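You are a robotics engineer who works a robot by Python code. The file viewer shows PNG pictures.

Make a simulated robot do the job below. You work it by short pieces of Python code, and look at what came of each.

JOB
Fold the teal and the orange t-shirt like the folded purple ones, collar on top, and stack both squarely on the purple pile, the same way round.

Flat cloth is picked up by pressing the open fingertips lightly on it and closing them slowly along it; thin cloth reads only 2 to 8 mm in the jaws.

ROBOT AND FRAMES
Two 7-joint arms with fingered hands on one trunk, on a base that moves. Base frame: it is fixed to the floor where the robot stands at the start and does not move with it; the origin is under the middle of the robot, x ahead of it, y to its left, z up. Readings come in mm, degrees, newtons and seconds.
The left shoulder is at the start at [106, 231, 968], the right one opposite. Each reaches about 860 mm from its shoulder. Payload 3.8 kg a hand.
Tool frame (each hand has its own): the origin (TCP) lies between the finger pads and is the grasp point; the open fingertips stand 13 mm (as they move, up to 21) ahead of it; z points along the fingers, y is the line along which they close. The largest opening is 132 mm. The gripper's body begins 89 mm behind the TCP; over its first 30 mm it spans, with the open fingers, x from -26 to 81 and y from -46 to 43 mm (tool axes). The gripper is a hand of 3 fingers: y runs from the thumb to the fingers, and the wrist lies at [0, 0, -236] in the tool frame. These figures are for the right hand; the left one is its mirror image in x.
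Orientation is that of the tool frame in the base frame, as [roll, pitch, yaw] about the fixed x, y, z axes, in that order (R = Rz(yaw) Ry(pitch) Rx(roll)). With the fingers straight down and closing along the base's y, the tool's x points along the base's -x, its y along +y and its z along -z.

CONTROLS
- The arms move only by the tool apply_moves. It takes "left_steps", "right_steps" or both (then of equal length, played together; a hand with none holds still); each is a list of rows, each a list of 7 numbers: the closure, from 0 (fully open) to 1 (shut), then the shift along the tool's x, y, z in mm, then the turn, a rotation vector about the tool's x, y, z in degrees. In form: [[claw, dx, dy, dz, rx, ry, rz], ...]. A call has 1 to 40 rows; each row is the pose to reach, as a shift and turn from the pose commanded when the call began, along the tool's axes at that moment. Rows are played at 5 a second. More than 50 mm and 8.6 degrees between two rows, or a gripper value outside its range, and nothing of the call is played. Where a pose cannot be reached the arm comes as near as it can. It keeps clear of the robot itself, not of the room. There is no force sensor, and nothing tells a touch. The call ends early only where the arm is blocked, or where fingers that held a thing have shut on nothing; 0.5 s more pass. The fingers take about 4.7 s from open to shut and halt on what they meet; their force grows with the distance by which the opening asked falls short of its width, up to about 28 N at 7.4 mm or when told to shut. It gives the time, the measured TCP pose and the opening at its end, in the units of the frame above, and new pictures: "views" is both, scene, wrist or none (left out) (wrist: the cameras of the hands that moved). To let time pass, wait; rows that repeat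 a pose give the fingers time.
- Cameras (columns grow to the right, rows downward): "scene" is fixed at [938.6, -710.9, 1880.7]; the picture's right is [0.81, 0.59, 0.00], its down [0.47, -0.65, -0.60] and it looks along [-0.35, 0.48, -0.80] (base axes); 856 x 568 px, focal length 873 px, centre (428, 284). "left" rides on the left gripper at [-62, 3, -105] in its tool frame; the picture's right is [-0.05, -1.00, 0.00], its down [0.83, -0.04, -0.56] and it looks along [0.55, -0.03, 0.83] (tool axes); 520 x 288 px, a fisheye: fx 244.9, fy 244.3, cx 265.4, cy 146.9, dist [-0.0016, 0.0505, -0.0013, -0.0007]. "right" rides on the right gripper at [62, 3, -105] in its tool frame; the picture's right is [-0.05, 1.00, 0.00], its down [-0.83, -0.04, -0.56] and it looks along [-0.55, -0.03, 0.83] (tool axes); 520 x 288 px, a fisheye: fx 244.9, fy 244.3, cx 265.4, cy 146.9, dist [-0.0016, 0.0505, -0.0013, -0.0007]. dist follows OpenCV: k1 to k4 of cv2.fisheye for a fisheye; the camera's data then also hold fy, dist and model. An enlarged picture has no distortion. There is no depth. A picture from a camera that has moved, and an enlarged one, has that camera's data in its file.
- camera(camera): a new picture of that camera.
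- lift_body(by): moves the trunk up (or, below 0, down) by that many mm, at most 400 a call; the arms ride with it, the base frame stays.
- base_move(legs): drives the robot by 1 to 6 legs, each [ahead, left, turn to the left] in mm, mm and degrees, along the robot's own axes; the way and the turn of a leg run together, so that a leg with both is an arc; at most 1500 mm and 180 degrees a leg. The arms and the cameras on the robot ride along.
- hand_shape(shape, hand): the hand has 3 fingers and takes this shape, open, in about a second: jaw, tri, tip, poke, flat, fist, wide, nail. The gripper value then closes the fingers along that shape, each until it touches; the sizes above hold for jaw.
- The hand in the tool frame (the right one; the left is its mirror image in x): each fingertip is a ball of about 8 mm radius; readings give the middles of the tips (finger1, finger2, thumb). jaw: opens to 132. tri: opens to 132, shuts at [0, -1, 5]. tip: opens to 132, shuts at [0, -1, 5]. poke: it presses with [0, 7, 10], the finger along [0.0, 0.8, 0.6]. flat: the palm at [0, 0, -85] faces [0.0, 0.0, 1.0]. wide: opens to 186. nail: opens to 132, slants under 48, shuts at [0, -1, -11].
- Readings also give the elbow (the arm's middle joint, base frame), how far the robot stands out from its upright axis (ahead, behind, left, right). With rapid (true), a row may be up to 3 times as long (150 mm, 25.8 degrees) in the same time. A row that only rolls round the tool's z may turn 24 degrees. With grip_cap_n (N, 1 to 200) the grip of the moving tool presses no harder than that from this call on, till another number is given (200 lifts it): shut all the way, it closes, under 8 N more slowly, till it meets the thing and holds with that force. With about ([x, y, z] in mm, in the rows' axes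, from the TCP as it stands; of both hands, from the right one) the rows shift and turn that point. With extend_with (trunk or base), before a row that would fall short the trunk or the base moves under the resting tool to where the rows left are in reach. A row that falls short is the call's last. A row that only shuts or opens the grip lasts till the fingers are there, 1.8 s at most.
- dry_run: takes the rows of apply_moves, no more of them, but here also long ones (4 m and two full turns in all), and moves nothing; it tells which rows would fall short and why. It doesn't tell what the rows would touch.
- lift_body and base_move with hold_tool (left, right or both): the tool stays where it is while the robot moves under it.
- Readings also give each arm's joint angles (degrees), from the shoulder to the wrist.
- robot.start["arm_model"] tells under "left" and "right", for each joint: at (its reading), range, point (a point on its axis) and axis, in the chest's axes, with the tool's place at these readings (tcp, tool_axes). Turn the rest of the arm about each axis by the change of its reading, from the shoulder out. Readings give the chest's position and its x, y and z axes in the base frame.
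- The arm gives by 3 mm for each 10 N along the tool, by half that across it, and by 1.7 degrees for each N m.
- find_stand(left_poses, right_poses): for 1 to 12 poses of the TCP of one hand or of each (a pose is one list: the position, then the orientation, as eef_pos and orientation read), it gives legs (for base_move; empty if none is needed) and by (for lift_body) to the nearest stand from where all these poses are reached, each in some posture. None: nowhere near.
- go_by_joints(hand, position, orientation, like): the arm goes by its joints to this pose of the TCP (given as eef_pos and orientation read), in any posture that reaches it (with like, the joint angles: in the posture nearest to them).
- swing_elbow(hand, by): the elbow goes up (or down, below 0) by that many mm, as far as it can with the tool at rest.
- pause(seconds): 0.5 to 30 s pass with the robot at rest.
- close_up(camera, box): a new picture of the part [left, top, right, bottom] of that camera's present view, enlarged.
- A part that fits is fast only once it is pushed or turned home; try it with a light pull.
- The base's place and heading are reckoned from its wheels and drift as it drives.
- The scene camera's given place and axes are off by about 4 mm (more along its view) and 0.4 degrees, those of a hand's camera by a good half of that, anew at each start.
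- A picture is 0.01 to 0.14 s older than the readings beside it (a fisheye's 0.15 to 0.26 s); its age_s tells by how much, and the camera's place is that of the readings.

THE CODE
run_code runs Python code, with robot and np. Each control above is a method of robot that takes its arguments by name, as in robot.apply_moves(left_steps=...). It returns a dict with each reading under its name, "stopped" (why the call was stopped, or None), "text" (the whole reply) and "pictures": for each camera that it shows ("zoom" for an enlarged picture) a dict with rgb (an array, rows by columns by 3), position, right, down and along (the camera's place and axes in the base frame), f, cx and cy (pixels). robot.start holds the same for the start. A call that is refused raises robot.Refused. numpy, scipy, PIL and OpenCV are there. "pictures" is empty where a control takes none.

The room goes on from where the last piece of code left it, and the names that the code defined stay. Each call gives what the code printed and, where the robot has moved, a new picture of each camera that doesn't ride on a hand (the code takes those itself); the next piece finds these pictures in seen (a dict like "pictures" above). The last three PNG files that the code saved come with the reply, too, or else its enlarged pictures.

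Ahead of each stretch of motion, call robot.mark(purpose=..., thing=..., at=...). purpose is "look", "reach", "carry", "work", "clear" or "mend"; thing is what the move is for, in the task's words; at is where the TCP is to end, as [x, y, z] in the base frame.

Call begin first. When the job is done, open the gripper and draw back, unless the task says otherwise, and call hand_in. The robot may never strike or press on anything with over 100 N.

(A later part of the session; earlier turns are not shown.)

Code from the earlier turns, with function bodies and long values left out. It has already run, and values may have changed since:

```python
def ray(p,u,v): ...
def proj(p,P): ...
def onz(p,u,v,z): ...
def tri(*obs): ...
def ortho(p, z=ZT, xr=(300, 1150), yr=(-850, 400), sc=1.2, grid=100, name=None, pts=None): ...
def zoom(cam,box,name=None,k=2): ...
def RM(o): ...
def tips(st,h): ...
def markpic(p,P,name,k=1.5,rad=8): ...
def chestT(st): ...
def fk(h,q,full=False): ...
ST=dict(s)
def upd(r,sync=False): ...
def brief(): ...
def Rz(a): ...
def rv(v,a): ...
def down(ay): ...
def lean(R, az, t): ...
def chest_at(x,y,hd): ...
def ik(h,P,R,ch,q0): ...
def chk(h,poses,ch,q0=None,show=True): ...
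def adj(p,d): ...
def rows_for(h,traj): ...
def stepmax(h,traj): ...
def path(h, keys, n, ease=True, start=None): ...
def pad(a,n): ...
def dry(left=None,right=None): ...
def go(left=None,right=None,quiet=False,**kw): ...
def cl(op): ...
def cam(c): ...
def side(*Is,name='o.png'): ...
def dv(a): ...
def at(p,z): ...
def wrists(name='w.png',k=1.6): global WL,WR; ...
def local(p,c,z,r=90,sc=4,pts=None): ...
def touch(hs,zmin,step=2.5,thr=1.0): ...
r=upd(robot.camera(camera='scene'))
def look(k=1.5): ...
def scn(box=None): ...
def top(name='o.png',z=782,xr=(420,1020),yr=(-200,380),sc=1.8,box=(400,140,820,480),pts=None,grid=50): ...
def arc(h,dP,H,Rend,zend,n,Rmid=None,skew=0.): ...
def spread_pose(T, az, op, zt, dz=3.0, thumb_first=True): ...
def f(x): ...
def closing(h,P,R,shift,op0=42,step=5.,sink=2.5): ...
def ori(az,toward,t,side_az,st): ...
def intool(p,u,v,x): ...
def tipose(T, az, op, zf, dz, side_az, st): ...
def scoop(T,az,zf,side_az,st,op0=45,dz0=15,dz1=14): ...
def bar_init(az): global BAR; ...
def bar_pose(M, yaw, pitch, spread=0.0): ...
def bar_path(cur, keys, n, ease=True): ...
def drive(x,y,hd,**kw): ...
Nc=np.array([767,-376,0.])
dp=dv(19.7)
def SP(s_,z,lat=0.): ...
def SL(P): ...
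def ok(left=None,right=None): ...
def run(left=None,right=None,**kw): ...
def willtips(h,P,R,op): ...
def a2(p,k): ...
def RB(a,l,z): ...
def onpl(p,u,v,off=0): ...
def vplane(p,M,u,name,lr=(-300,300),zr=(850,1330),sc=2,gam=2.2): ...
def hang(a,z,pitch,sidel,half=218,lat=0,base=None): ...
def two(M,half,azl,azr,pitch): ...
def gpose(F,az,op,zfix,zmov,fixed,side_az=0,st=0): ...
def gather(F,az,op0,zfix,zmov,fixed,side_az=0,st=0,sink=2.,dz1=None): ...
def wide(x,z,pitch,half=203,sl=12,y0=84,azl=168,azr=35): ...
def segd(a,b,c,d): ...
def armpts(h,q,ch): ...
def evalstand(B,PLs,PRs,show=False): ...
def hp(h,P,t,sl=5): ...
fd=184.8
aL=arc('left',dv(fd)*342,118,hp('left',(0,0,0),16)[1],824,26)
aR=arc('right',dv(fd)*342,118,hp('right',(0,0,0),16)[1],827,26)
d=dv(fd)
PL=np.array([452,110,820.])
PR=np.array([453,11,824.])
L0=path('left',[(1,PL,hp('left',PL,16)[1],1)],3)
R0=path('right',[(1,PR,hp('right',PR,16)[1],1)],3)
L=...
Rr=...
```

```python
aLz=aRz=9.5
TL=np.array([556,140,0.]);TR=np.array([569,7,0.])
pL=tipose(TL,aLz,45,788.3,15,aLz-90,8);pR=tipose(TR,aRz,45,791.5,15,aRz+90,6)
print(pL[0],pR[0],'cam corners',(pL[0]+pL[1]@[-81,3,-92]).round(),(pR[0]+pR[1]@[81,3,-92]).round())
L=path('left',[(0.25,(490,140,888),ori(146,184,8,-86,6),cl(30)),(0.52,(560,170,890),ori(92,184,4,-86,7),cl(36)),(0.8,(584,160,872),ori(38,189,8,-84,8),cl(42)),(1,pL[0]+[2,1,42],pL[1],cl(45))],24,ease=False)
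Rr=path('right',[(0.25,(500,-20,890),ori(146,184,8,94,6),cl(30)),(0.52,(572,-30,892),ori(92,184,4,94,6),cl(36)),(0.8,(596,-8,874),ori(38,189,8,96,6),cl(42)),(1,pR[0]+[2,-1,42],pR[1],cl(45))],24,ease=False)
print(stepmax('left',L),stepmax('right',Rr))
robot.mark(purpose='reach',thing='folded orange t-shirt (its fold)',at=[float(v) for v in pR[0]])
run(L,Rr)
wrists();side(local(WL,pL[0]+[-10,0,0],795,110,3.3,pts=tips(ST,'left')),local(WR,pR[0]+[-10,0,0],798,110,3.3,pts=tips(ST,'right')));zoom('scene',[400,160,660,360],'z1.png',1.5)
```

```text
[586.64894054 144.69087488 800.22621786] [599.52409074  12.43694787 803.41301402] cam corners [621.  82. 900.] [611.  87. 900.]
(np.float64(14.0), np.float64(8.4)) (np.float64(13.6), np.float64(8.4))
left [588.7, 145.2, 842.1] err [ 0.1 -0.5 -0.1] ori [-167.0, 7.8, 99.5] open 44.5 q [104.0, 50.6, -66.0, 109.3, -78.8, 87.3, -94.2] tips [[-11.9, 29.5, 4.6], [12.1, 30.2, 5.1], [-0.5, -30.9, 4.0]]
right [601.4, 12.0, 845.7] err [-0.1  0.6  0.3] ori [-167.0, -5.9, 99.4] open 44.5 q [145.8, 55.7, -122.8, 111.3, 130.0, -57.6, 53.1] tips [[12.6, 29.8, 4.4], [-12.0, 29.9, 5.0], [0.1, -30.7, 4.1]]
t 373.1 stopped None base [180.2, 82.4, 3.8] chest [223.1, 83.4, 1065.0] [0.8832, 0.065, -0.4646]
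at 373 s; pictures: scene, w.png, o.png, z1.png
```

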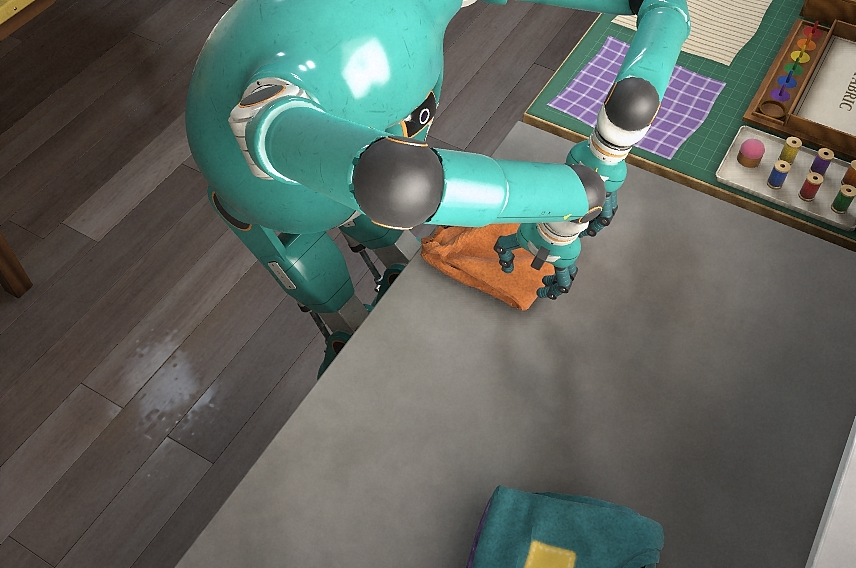

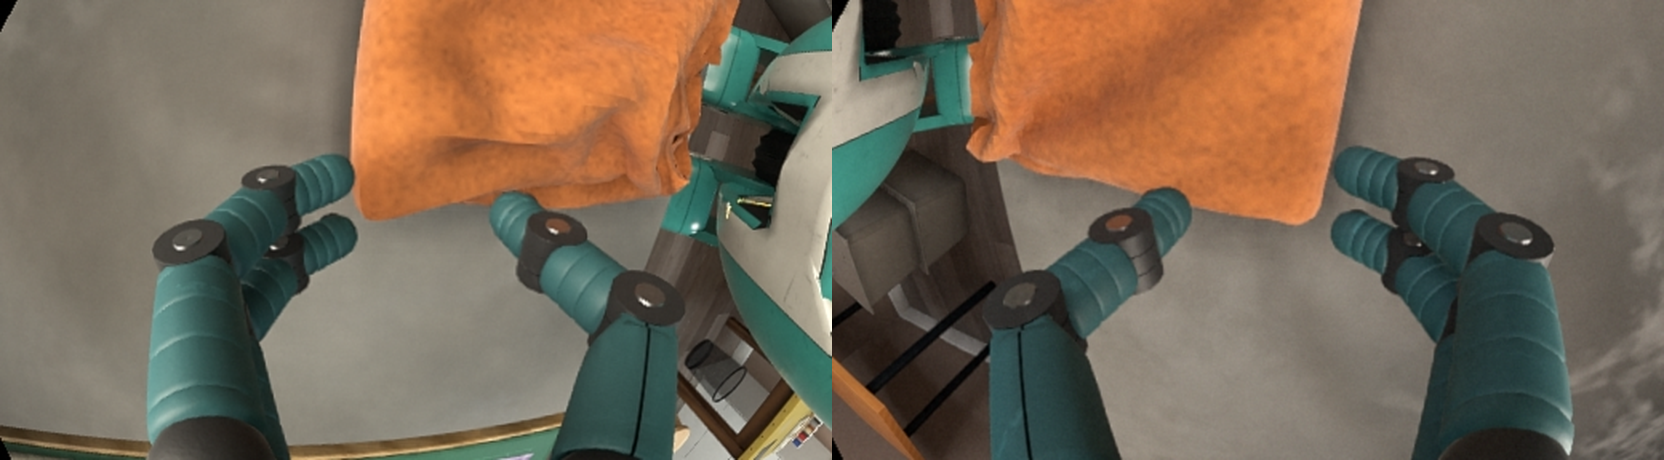

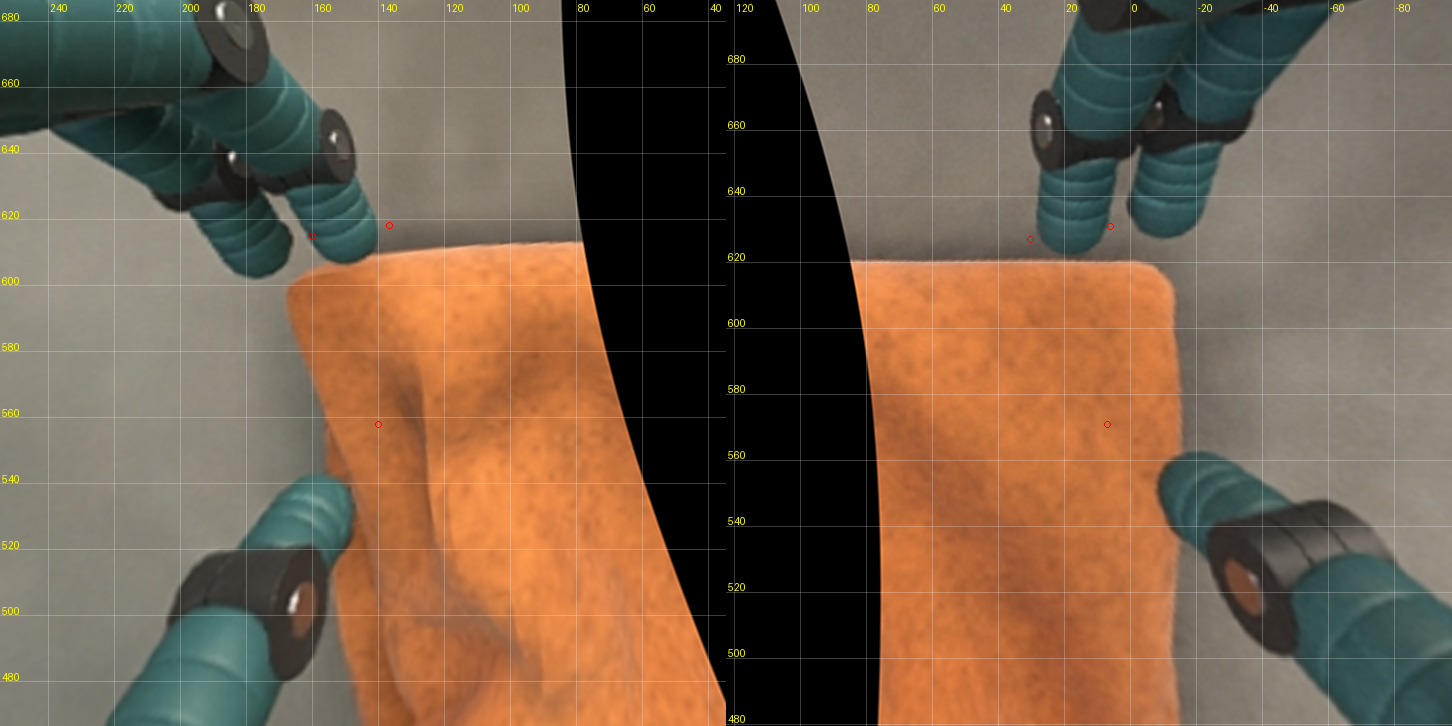

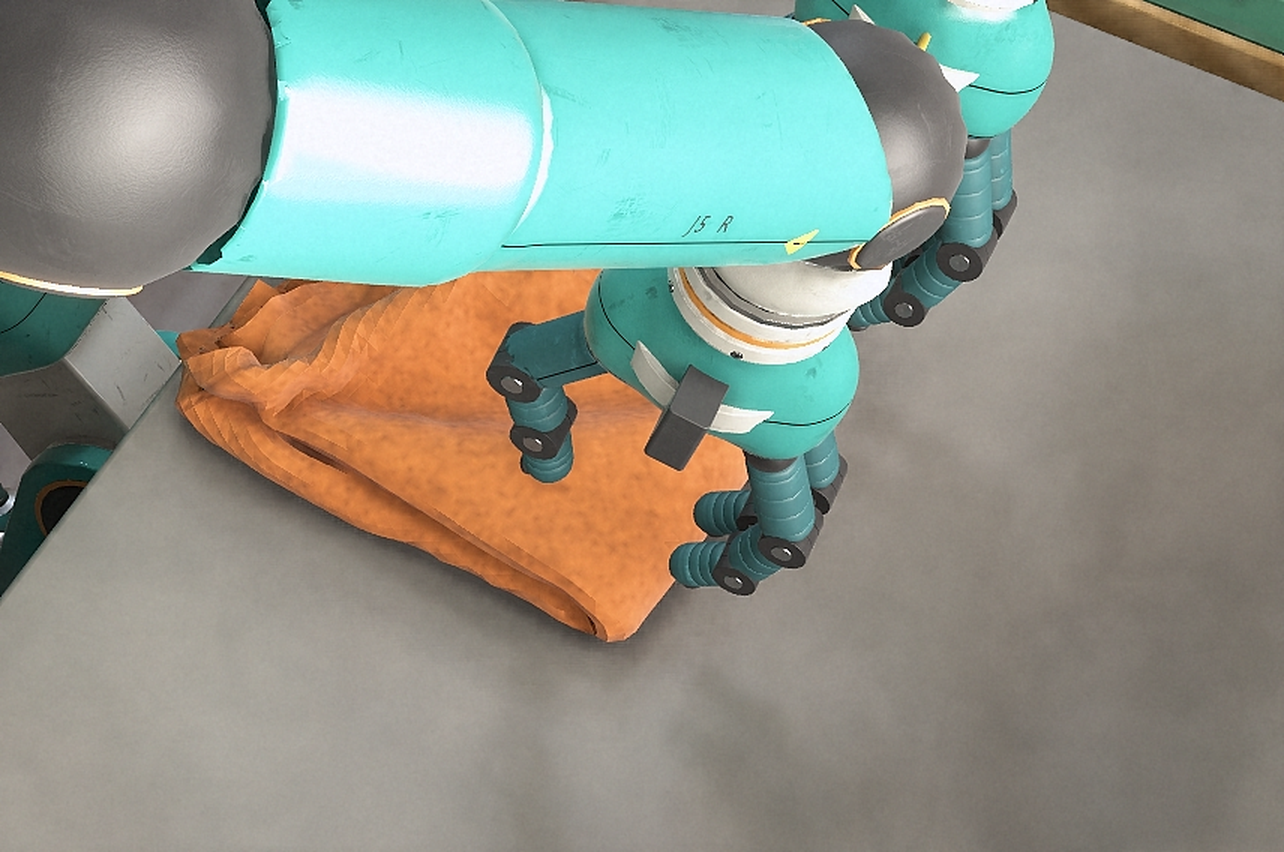

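```python
import inspect
brief()
print(Nc,dp)
```

```text
left [588.7, 145.2, 842.1] err [ 0.1 -0.5 -0.1] ori [-167.0, 7.8, 99.5] open 44.5 q [104.0, 50.6, -66.0, 109.3, -78.8, 87.3, -94.2] tips [[-11.9, 29.5, 4.6], [12.1, 30.2, 5.1], [-0.5, -30.9, 4.0]]
right [601.4, 12.0, 845.7] err [-0.1  0.6  0.3] ori [-167.0, -5.9, 99.4] open 44.5 q [145.8, 55.7, -122.8, 111.3, 130.0, -57.6, 53.1] tips [[12.6, 29.8, 4.4], [-12.0, 29.9, 5.0], [0.1, -30.7, 4.1]]
t 373.1 stopped None base [180.2, 82.4, 3.8] chest [223.1, 83.4, 1065.0] [0.8832, 0.065, -0.4646]
[ 767. -376.    0.] [0.94147054 0.33709526 0.        ]
at 373 s; pictures: none, as the robot has not moved
```

```python
top('o.png',z=788,xr=(360,700),yr=(-80,240),sc=2.6,box=(330,200,620,440))
wrists()
a=ortho(WL,788,(480,700),(-60,220),2.4,grid=20,pts=[(561,138),(574,7)])
b=ortho(WR,791,(480,700),(-60,220),2.4,grid=20,pts=[(561,138),(574,7)])
side(a,b,name='w2.png')
zoom('scene',[300,150,760,568],'z.png')
for h in('left','right'): print(tips(h))
```

```text
Traceback (most recent call last):
  File "code150", line 7, in <module>
    for h in('left','right'): print(tips(h))
                                    ~~~~^^^
TypeError: tips() missing 1 required positional argument: 'h'
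at 373 s; pictures: w.png, w2.png, z.png
```

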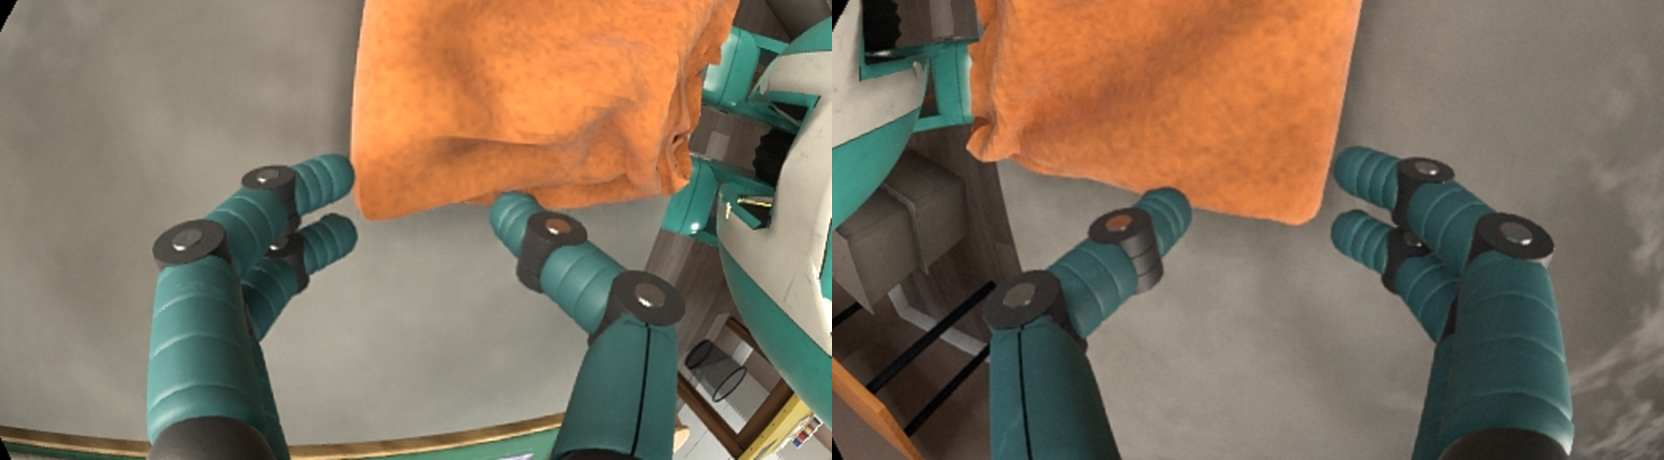

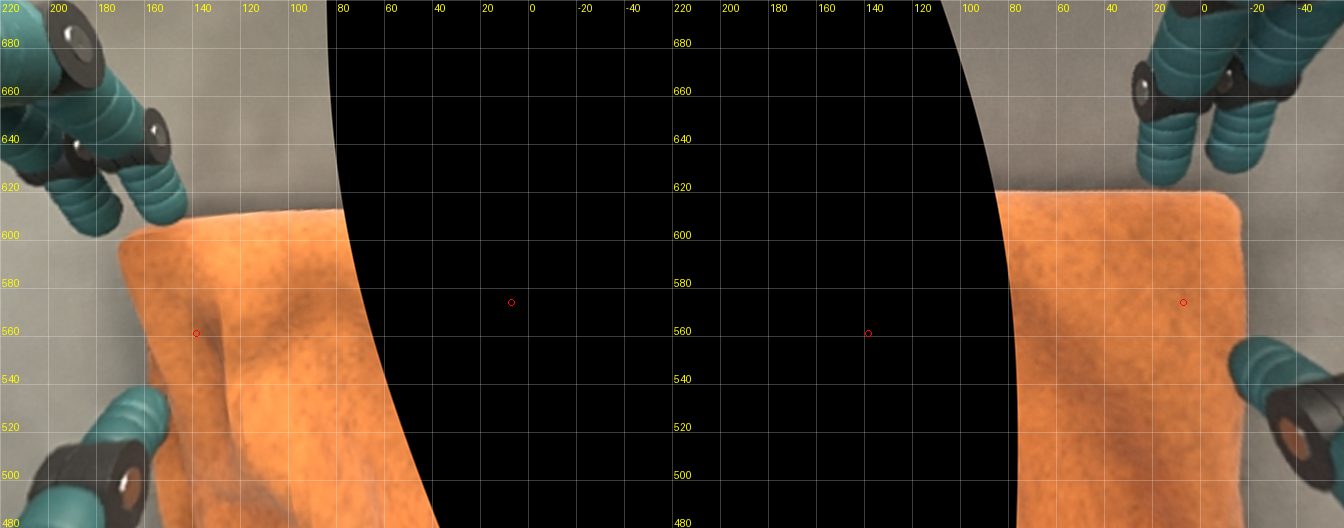

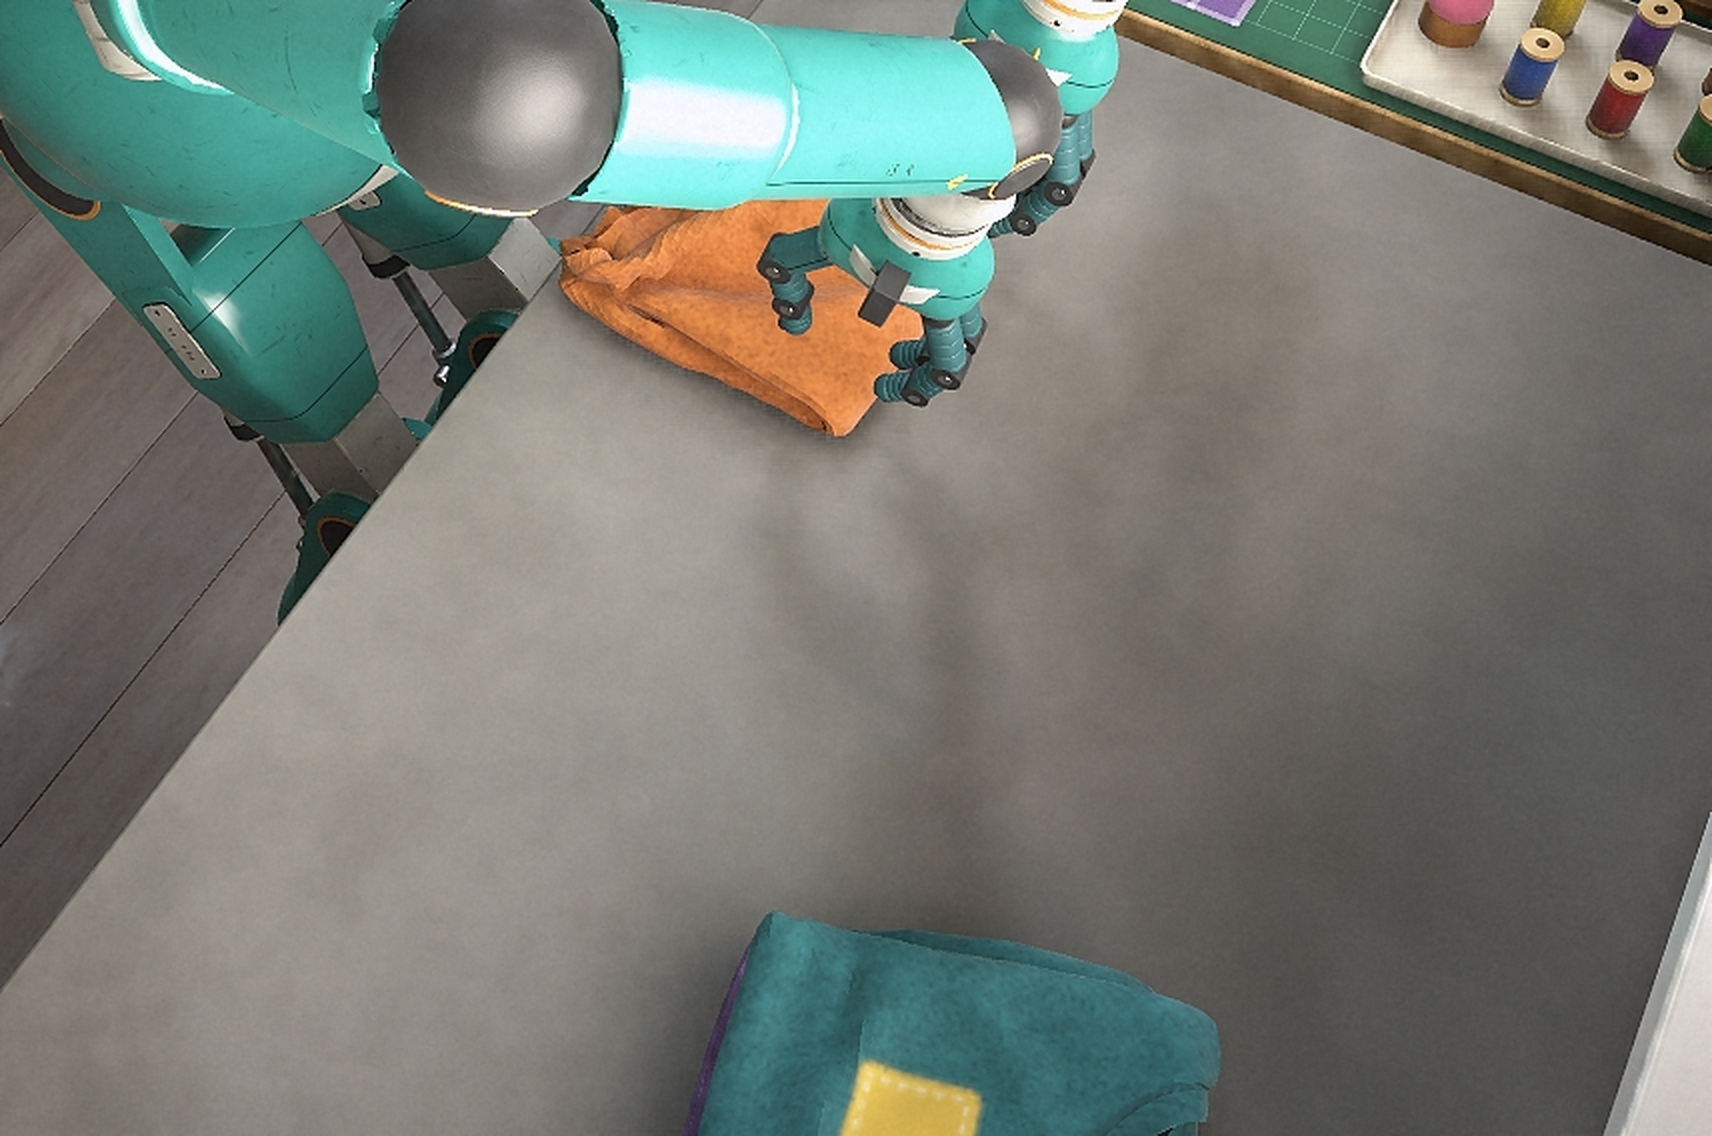

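```python
TL=np.array([561.,138.]);TR=np.array([574.,7.])
pL=tipose(TL,aLz,45,788.3,15,aLz-90,8);pR=tipose(TR,aRz,45,791.5,15,aRz+90,6)
print(pL[0].round(1),pR[0].round(1))
robot.mark(purpose='reach',thing='folded orange t-shirt, fold end',at=[float(v) for v in pL[0]])
L=path('left',[(1,)+pL],5);R=path('right',[(1,)+pR],5)
run(L,R)
look()
top('o.png',z=788,xr=(360,700),yr=(-80,240),sc=2.6,box=(330,200,620,440))
```

```text
[591.6 142.7 800.2] [604.5  12.4 803.4]
left [591.6, 142.6, 801.7] err [-0.  -0.1  1.5] ori [-167.1, 7.8, 99.7] open 44.7 q [100.4, 48.9, -68.3, 107.9, -83.4, 84.5, -95.4] tips [[-11.9, 29.5, 4.6], [12.1, 30.2, 5.1], [-0.5, -30.9, 4.0]]
right [604.7, 12.9, 804.3] err [0.2 0.5 0.9] ori [-167.3, -5.9, 99.5] open 44.8 q [140.9, 53.2, -123.6, 110.1, 126.2, -53.3, 53.9] tips [[12.6, 29.8, 4.4], [-12.0, 29.9, 5.0], [-0.1, -32.5, 3.8]]
t 374.6 stopped None base [180.2, 82.4, 3.8] chest [222.9, 83.4, 1065.1] [0.8833, 0.065, -0.4643]
at 375 s; pictures: scene, w.png, o.png
```

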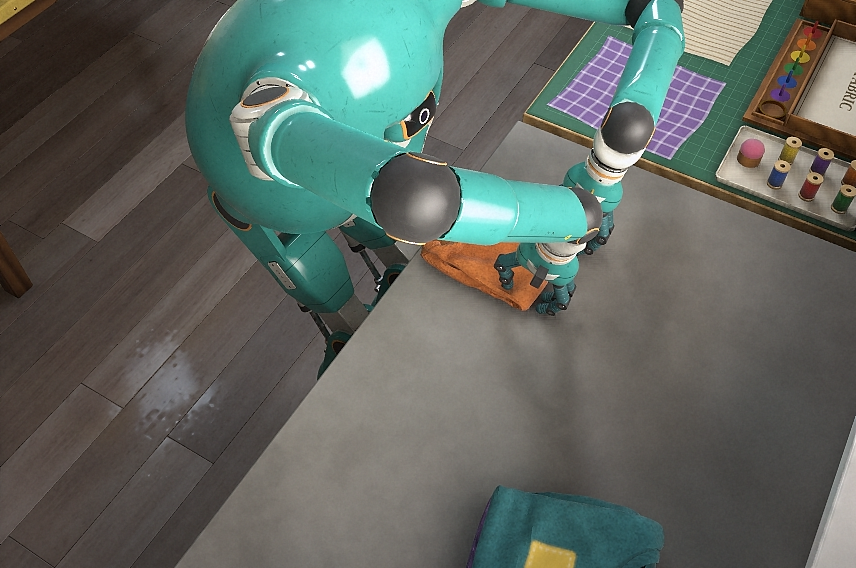

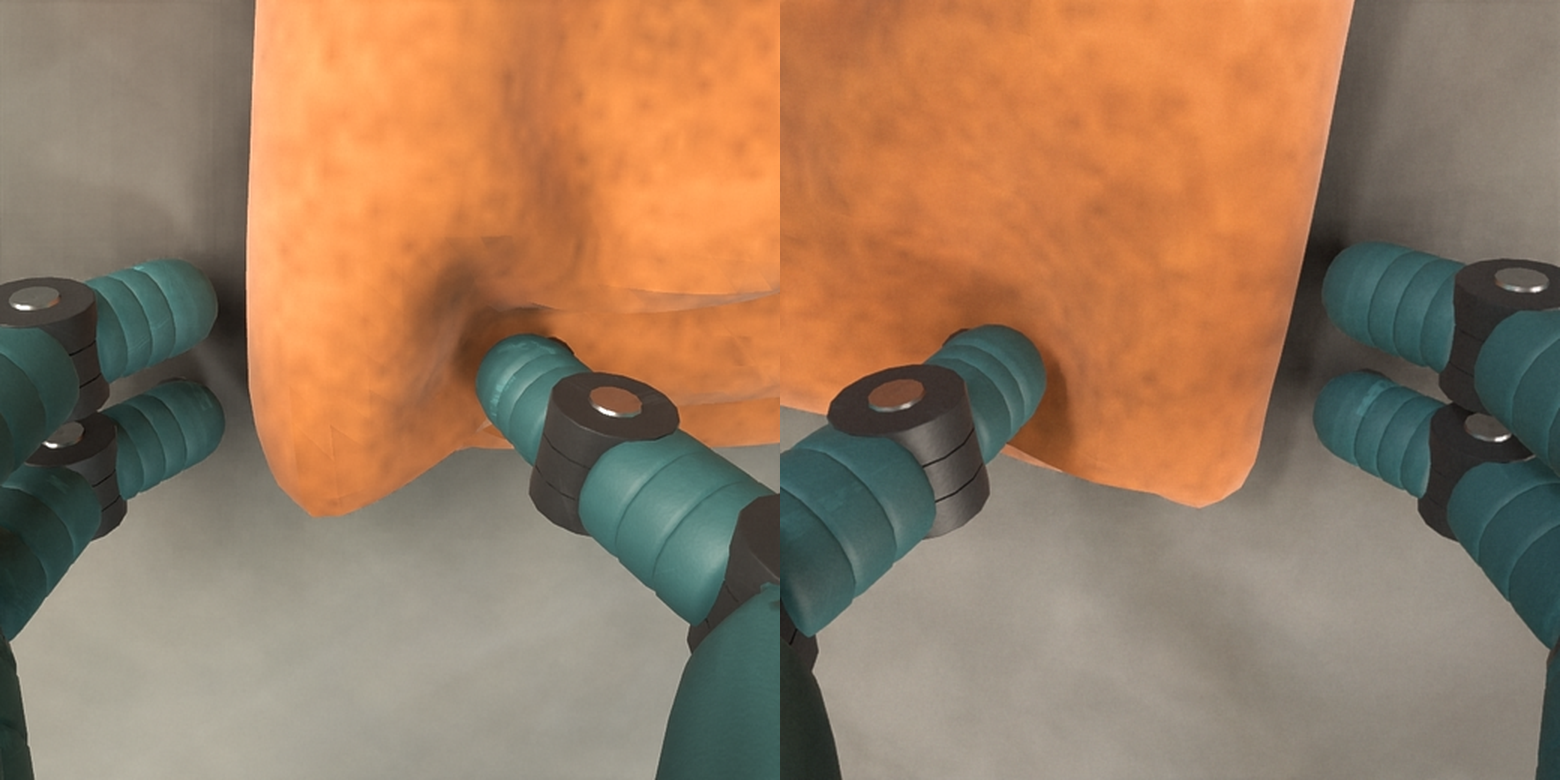

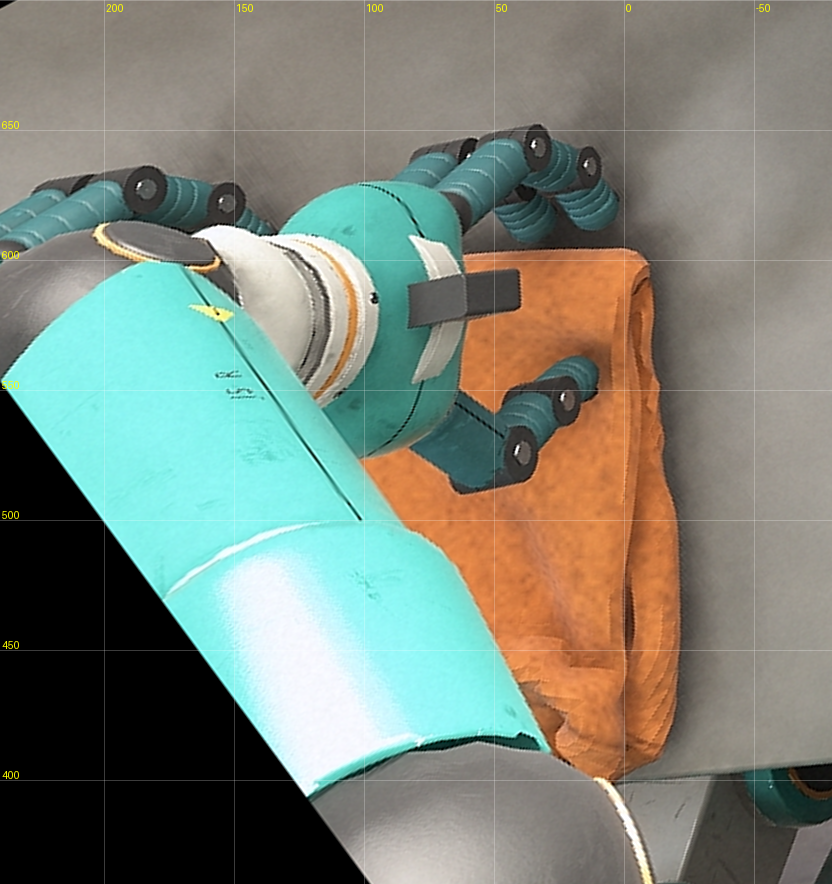

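```python
run(scoop(TL,aLz,788.3,aLz-90,8),scoop(TR,aRz,791.5,aRz+90,6))
look()
top('o.png',z=788,xr=(360,700),yr=(-80,240),sc=2.6,box=(330,200,620,440))
```

```text
left [577.3, 140.3, 799.7] err [0.3 0.  1.2] ori [-155.6, 8.1, 99.5] open 11.2 q [98.2, 46.6, -67.1, 100.7, -74.1, 87.9, -102.1] tips [[-13.2, 10.1, 3.8], [11.8, 9.5, 4.1], [0.0, -9.7, 2.1]]
right [589.4, 10.1, 802.3] err [-0.5  0.1  0.6] ori [-155.8, -6.0, 99.5] open 11.2 q [135.2, 51.4, -119.9, 102.7, 134.9, -63.8, 46.3] tips [[11.6, 10.3, 3.6], [-12.6, 9.2, 3.8], [-0.5, -8.8, 0.7]]
t 377.3 stopped None base [180.2, 82.3, 3.8] chest [223.1, 83.3, 1065.0] [0.8832, 0.065, -0.4645]
at 378 s; pictures: scene, w.png, o.png
```

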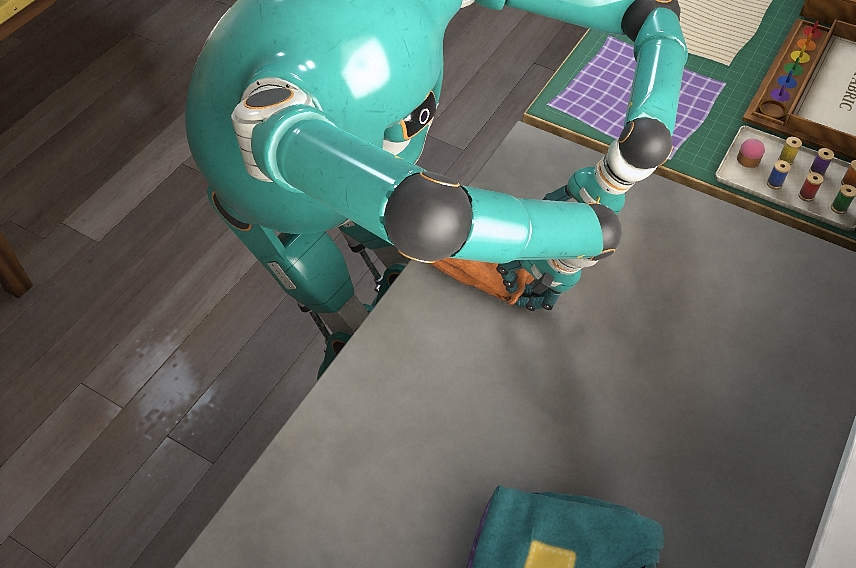

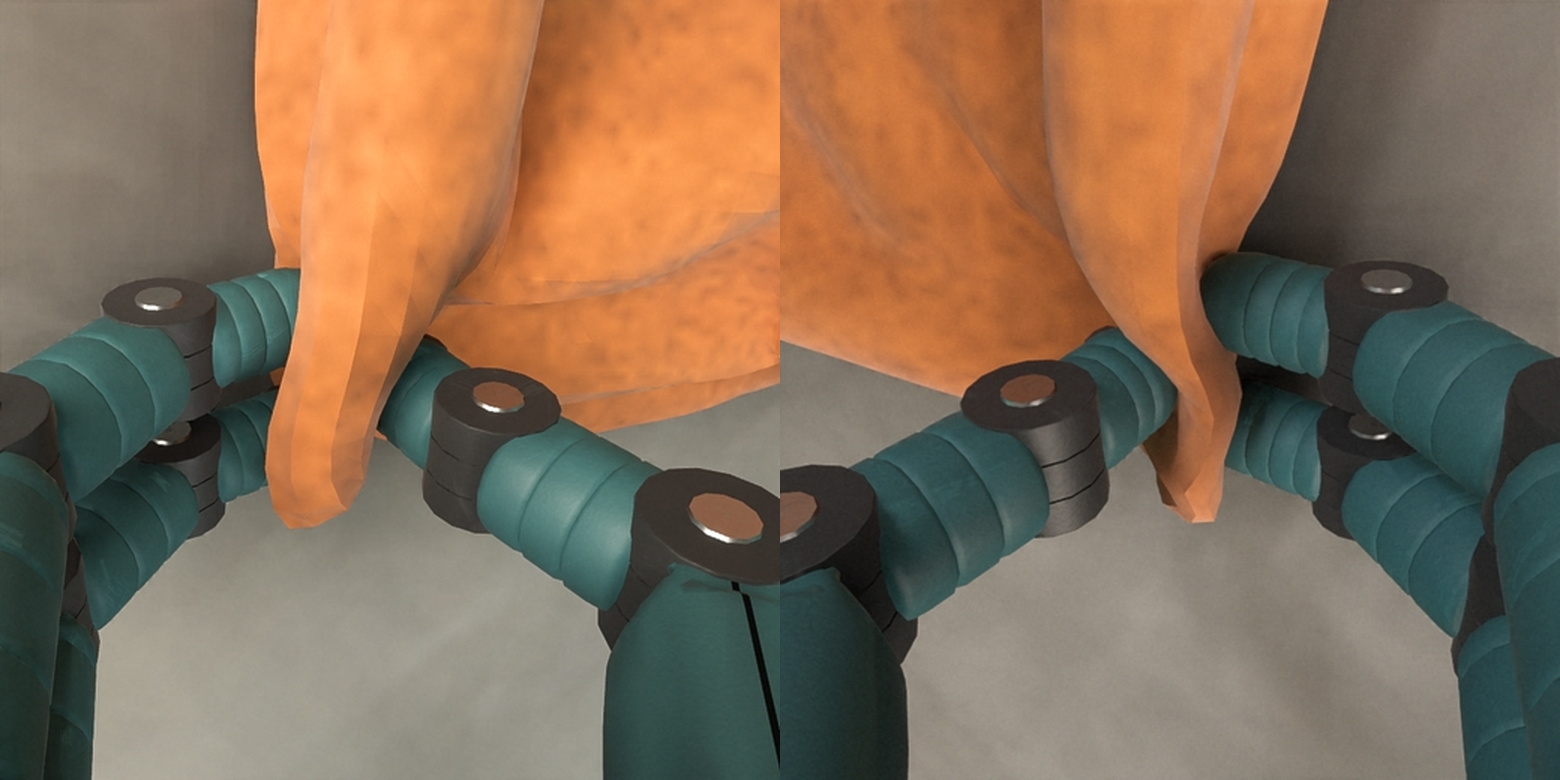

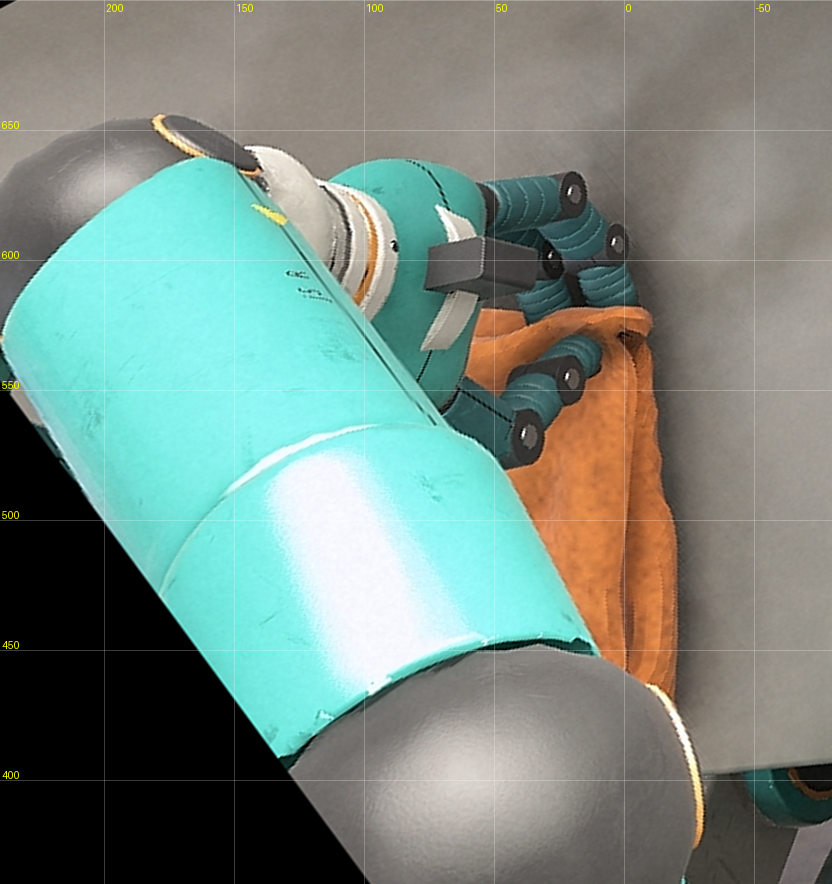

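```python
M0=bar_init(5.5);cur=(M0,0,0,1);print(M0)
d5=dv(5.5)
keys=[(0.22,at(M0-d5*14,868),0,5,1),(0.55,at(M0-d5*10,985),0,18,1),(1,at(M0+d5*95,1125),0,44,1)]
L,R=bar_path(cur,keys,20)
print(stepmax(L) if False else '')
r=dry(L,R);print(r['text'][:1500])
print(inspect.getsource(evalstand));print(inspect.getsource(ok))
```

```text
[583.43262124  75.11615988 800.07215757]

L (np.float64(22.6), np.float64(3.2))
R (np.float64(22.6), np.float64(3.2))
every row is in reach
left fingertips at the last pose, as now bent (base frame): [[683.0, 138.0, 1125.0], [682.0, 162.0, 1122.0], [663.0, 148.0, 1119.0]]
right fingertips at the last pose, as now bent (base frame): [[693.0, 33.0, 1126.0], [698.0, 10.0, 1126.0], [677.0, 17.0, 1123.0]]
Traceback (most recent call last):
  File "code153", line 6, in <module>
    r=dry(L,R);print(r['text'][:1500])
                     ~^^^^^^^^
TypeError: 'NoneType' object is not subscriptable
at 378 s; pictures: scene
```

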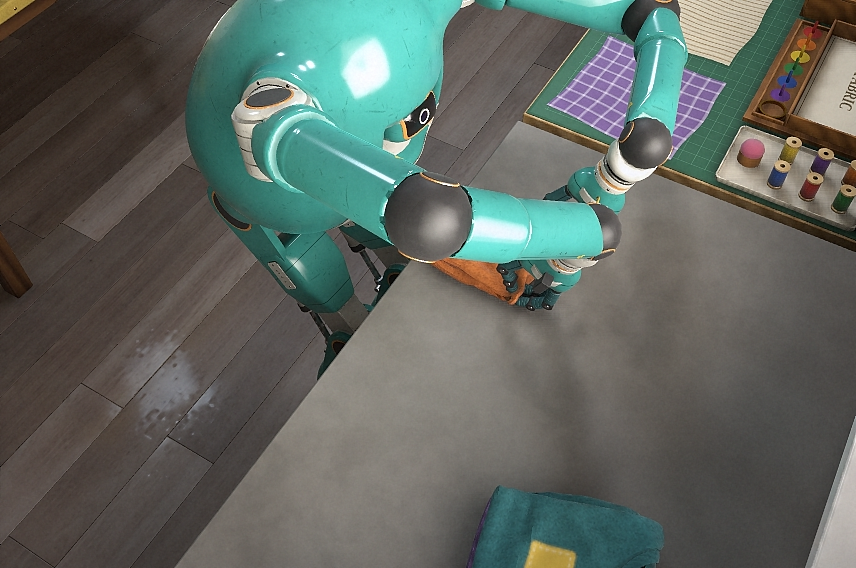

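```python
robot.mark(purpose='carry',thing='folded orange t-shirt',at=[900.,-330.,1100.])
run(L[:7],R[:7])
look()
zoom('scene',[380,150,660,360],'z.png')
```

```text
left [563.6, 138.8, 899.8] err [ 0.2 -0.2  0.2] ori [-164.0, 8.6, 98.2] open 11.1 q [108.2, 51.4, -61.6, 111.2, -70.0, 91.2, -91.7] tips [[-13.2, 10.1, 3.8], [12.0, 11.5, 4.5], [0.0, -9.7, 2.1]]
right [576.3, 8.3, 902.8] err [-0.  -0.4  0. ] ori [-164.2, -5.7, 100.0] open 11.2 q [148.2, 60.7, -115.3, 113.6, 133.3, -67.9, 55.4] tips [[11.6, 10.3, 3.6], [-12.6, 9.2, 3.8], [-0.5, -8.8, 0.7]]
t 379.6 stopped None base [180.2, 82.3, 3.8] chest [223.2, 83.2, 1065.1] [0.8831, 0.0651, -0.4646]
at 380 s; pictures: scene, w.png, z.png
```

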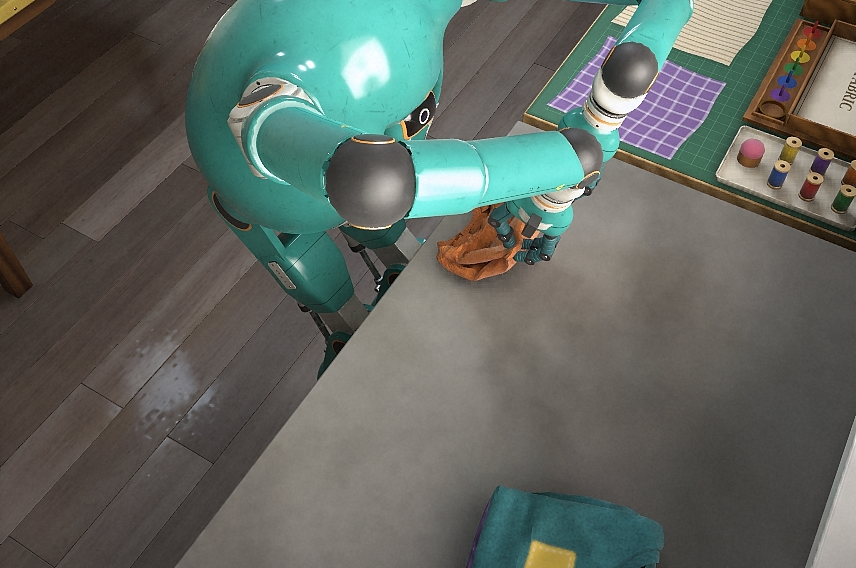

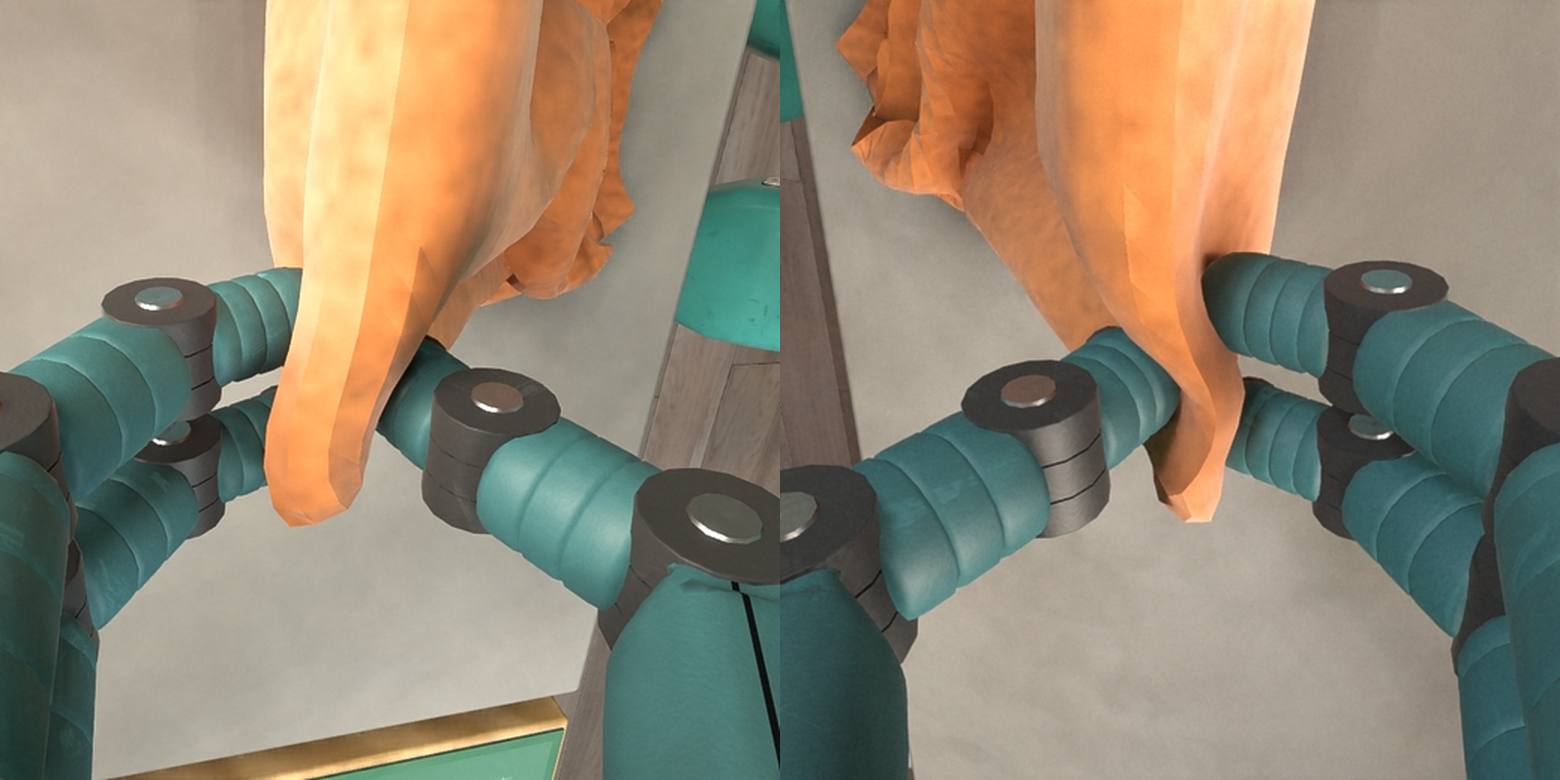

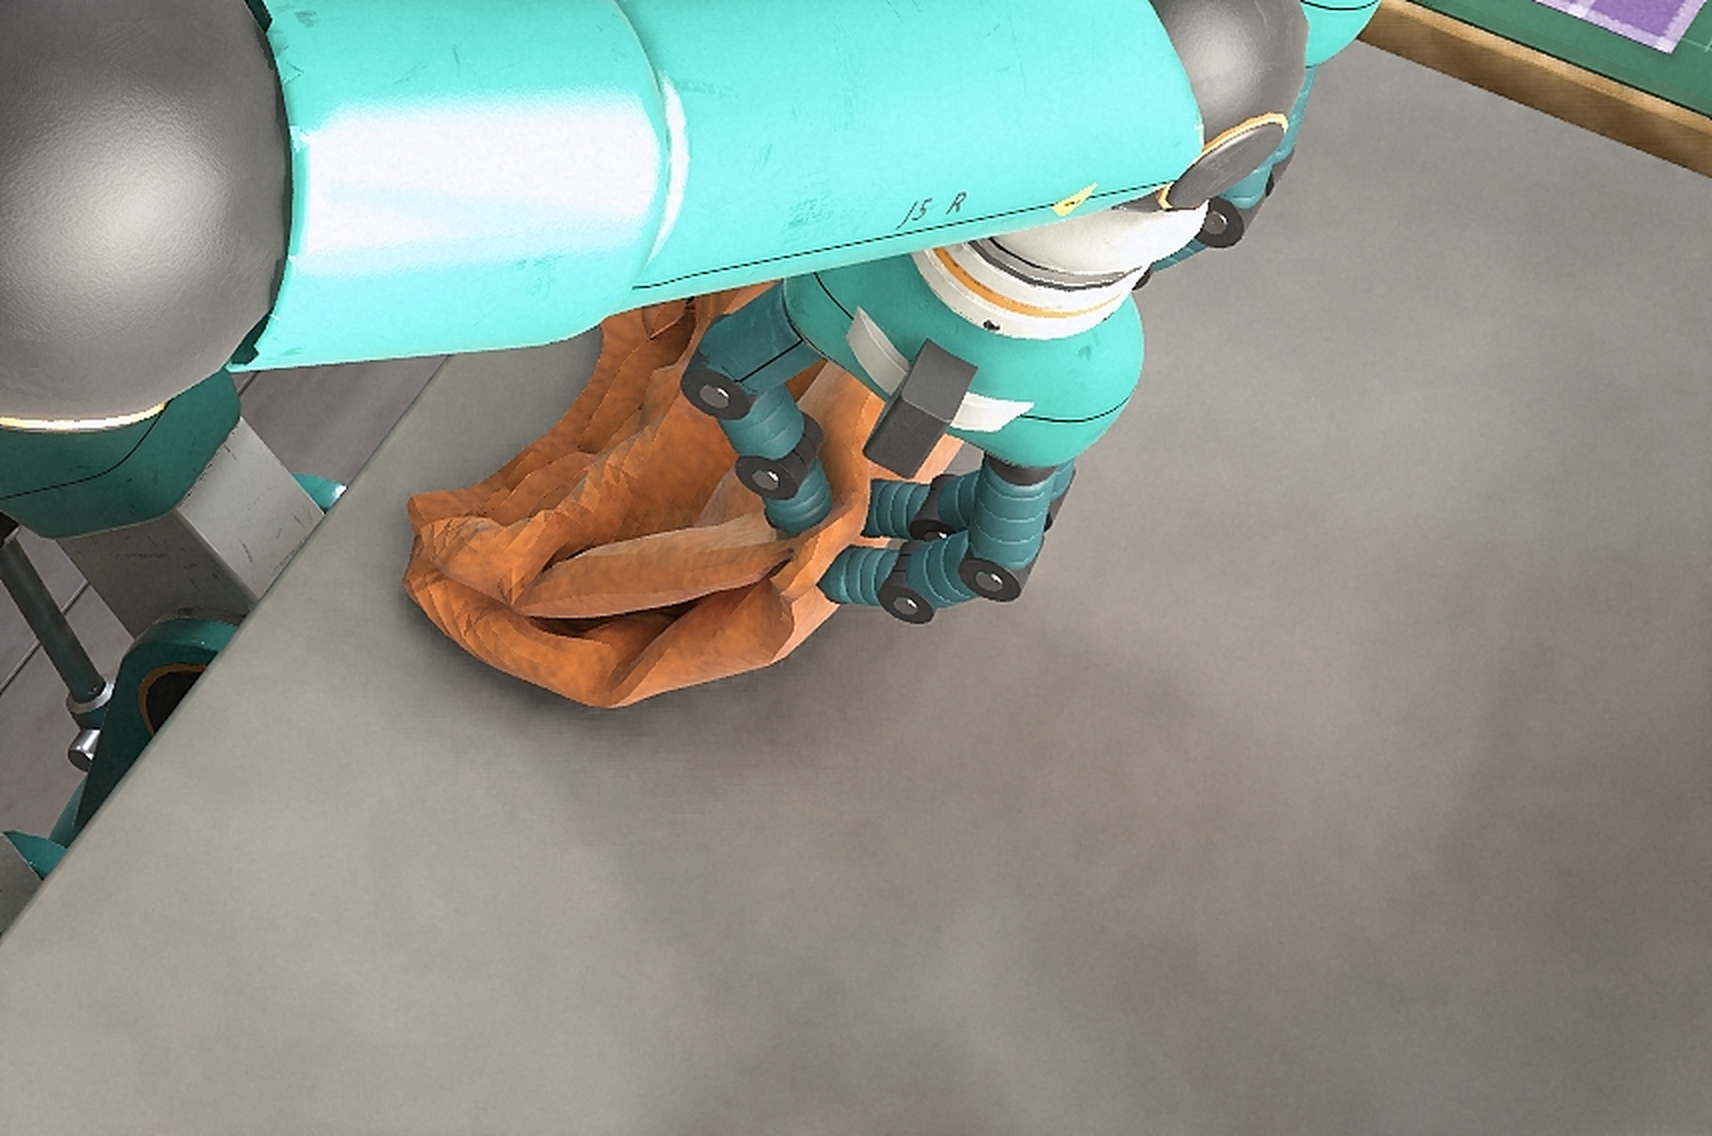

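```python
run(L[7:],R[7:])
cur=(keys[-1][1],0,44,1)
wrists()
zoom('scene',[440,80,800,380],'z.png')
```

```text
left [671.5, 149.4, 1123.6] err [-0.1  0.   0.2] ori [159.9, 8.6, 92.6] open 10.6 q [136.3, 53.8, -59.3, 98.4, -80.2, 100.4, -101.2] tips [[-11.3, 10.6, 5.1], [12.3, 13.0, 3.6], [1.0, -7.7, 0.5]]
right [684.6, 18.8, 1126.8] err [ 0.2 -0.3  0.2] ori [160.1, -1.6, 102.8] open 10.9 q [153.0, 65.6, -84.7, 100.7, 111.2, -90.4, 60.7] tips [[12.0, 11.5, 4.1], [-12.6, 11.0, 3.9], [0.3, -7.7, 0.7]]
t 383.1 stopped None base [180.2, 82.3, 3.8] chest [223.1, 83.2, 1065.2] [0.8833, 0.0651, -0.4643]
at 385 s; pictures: scene, w.png, z.png
```

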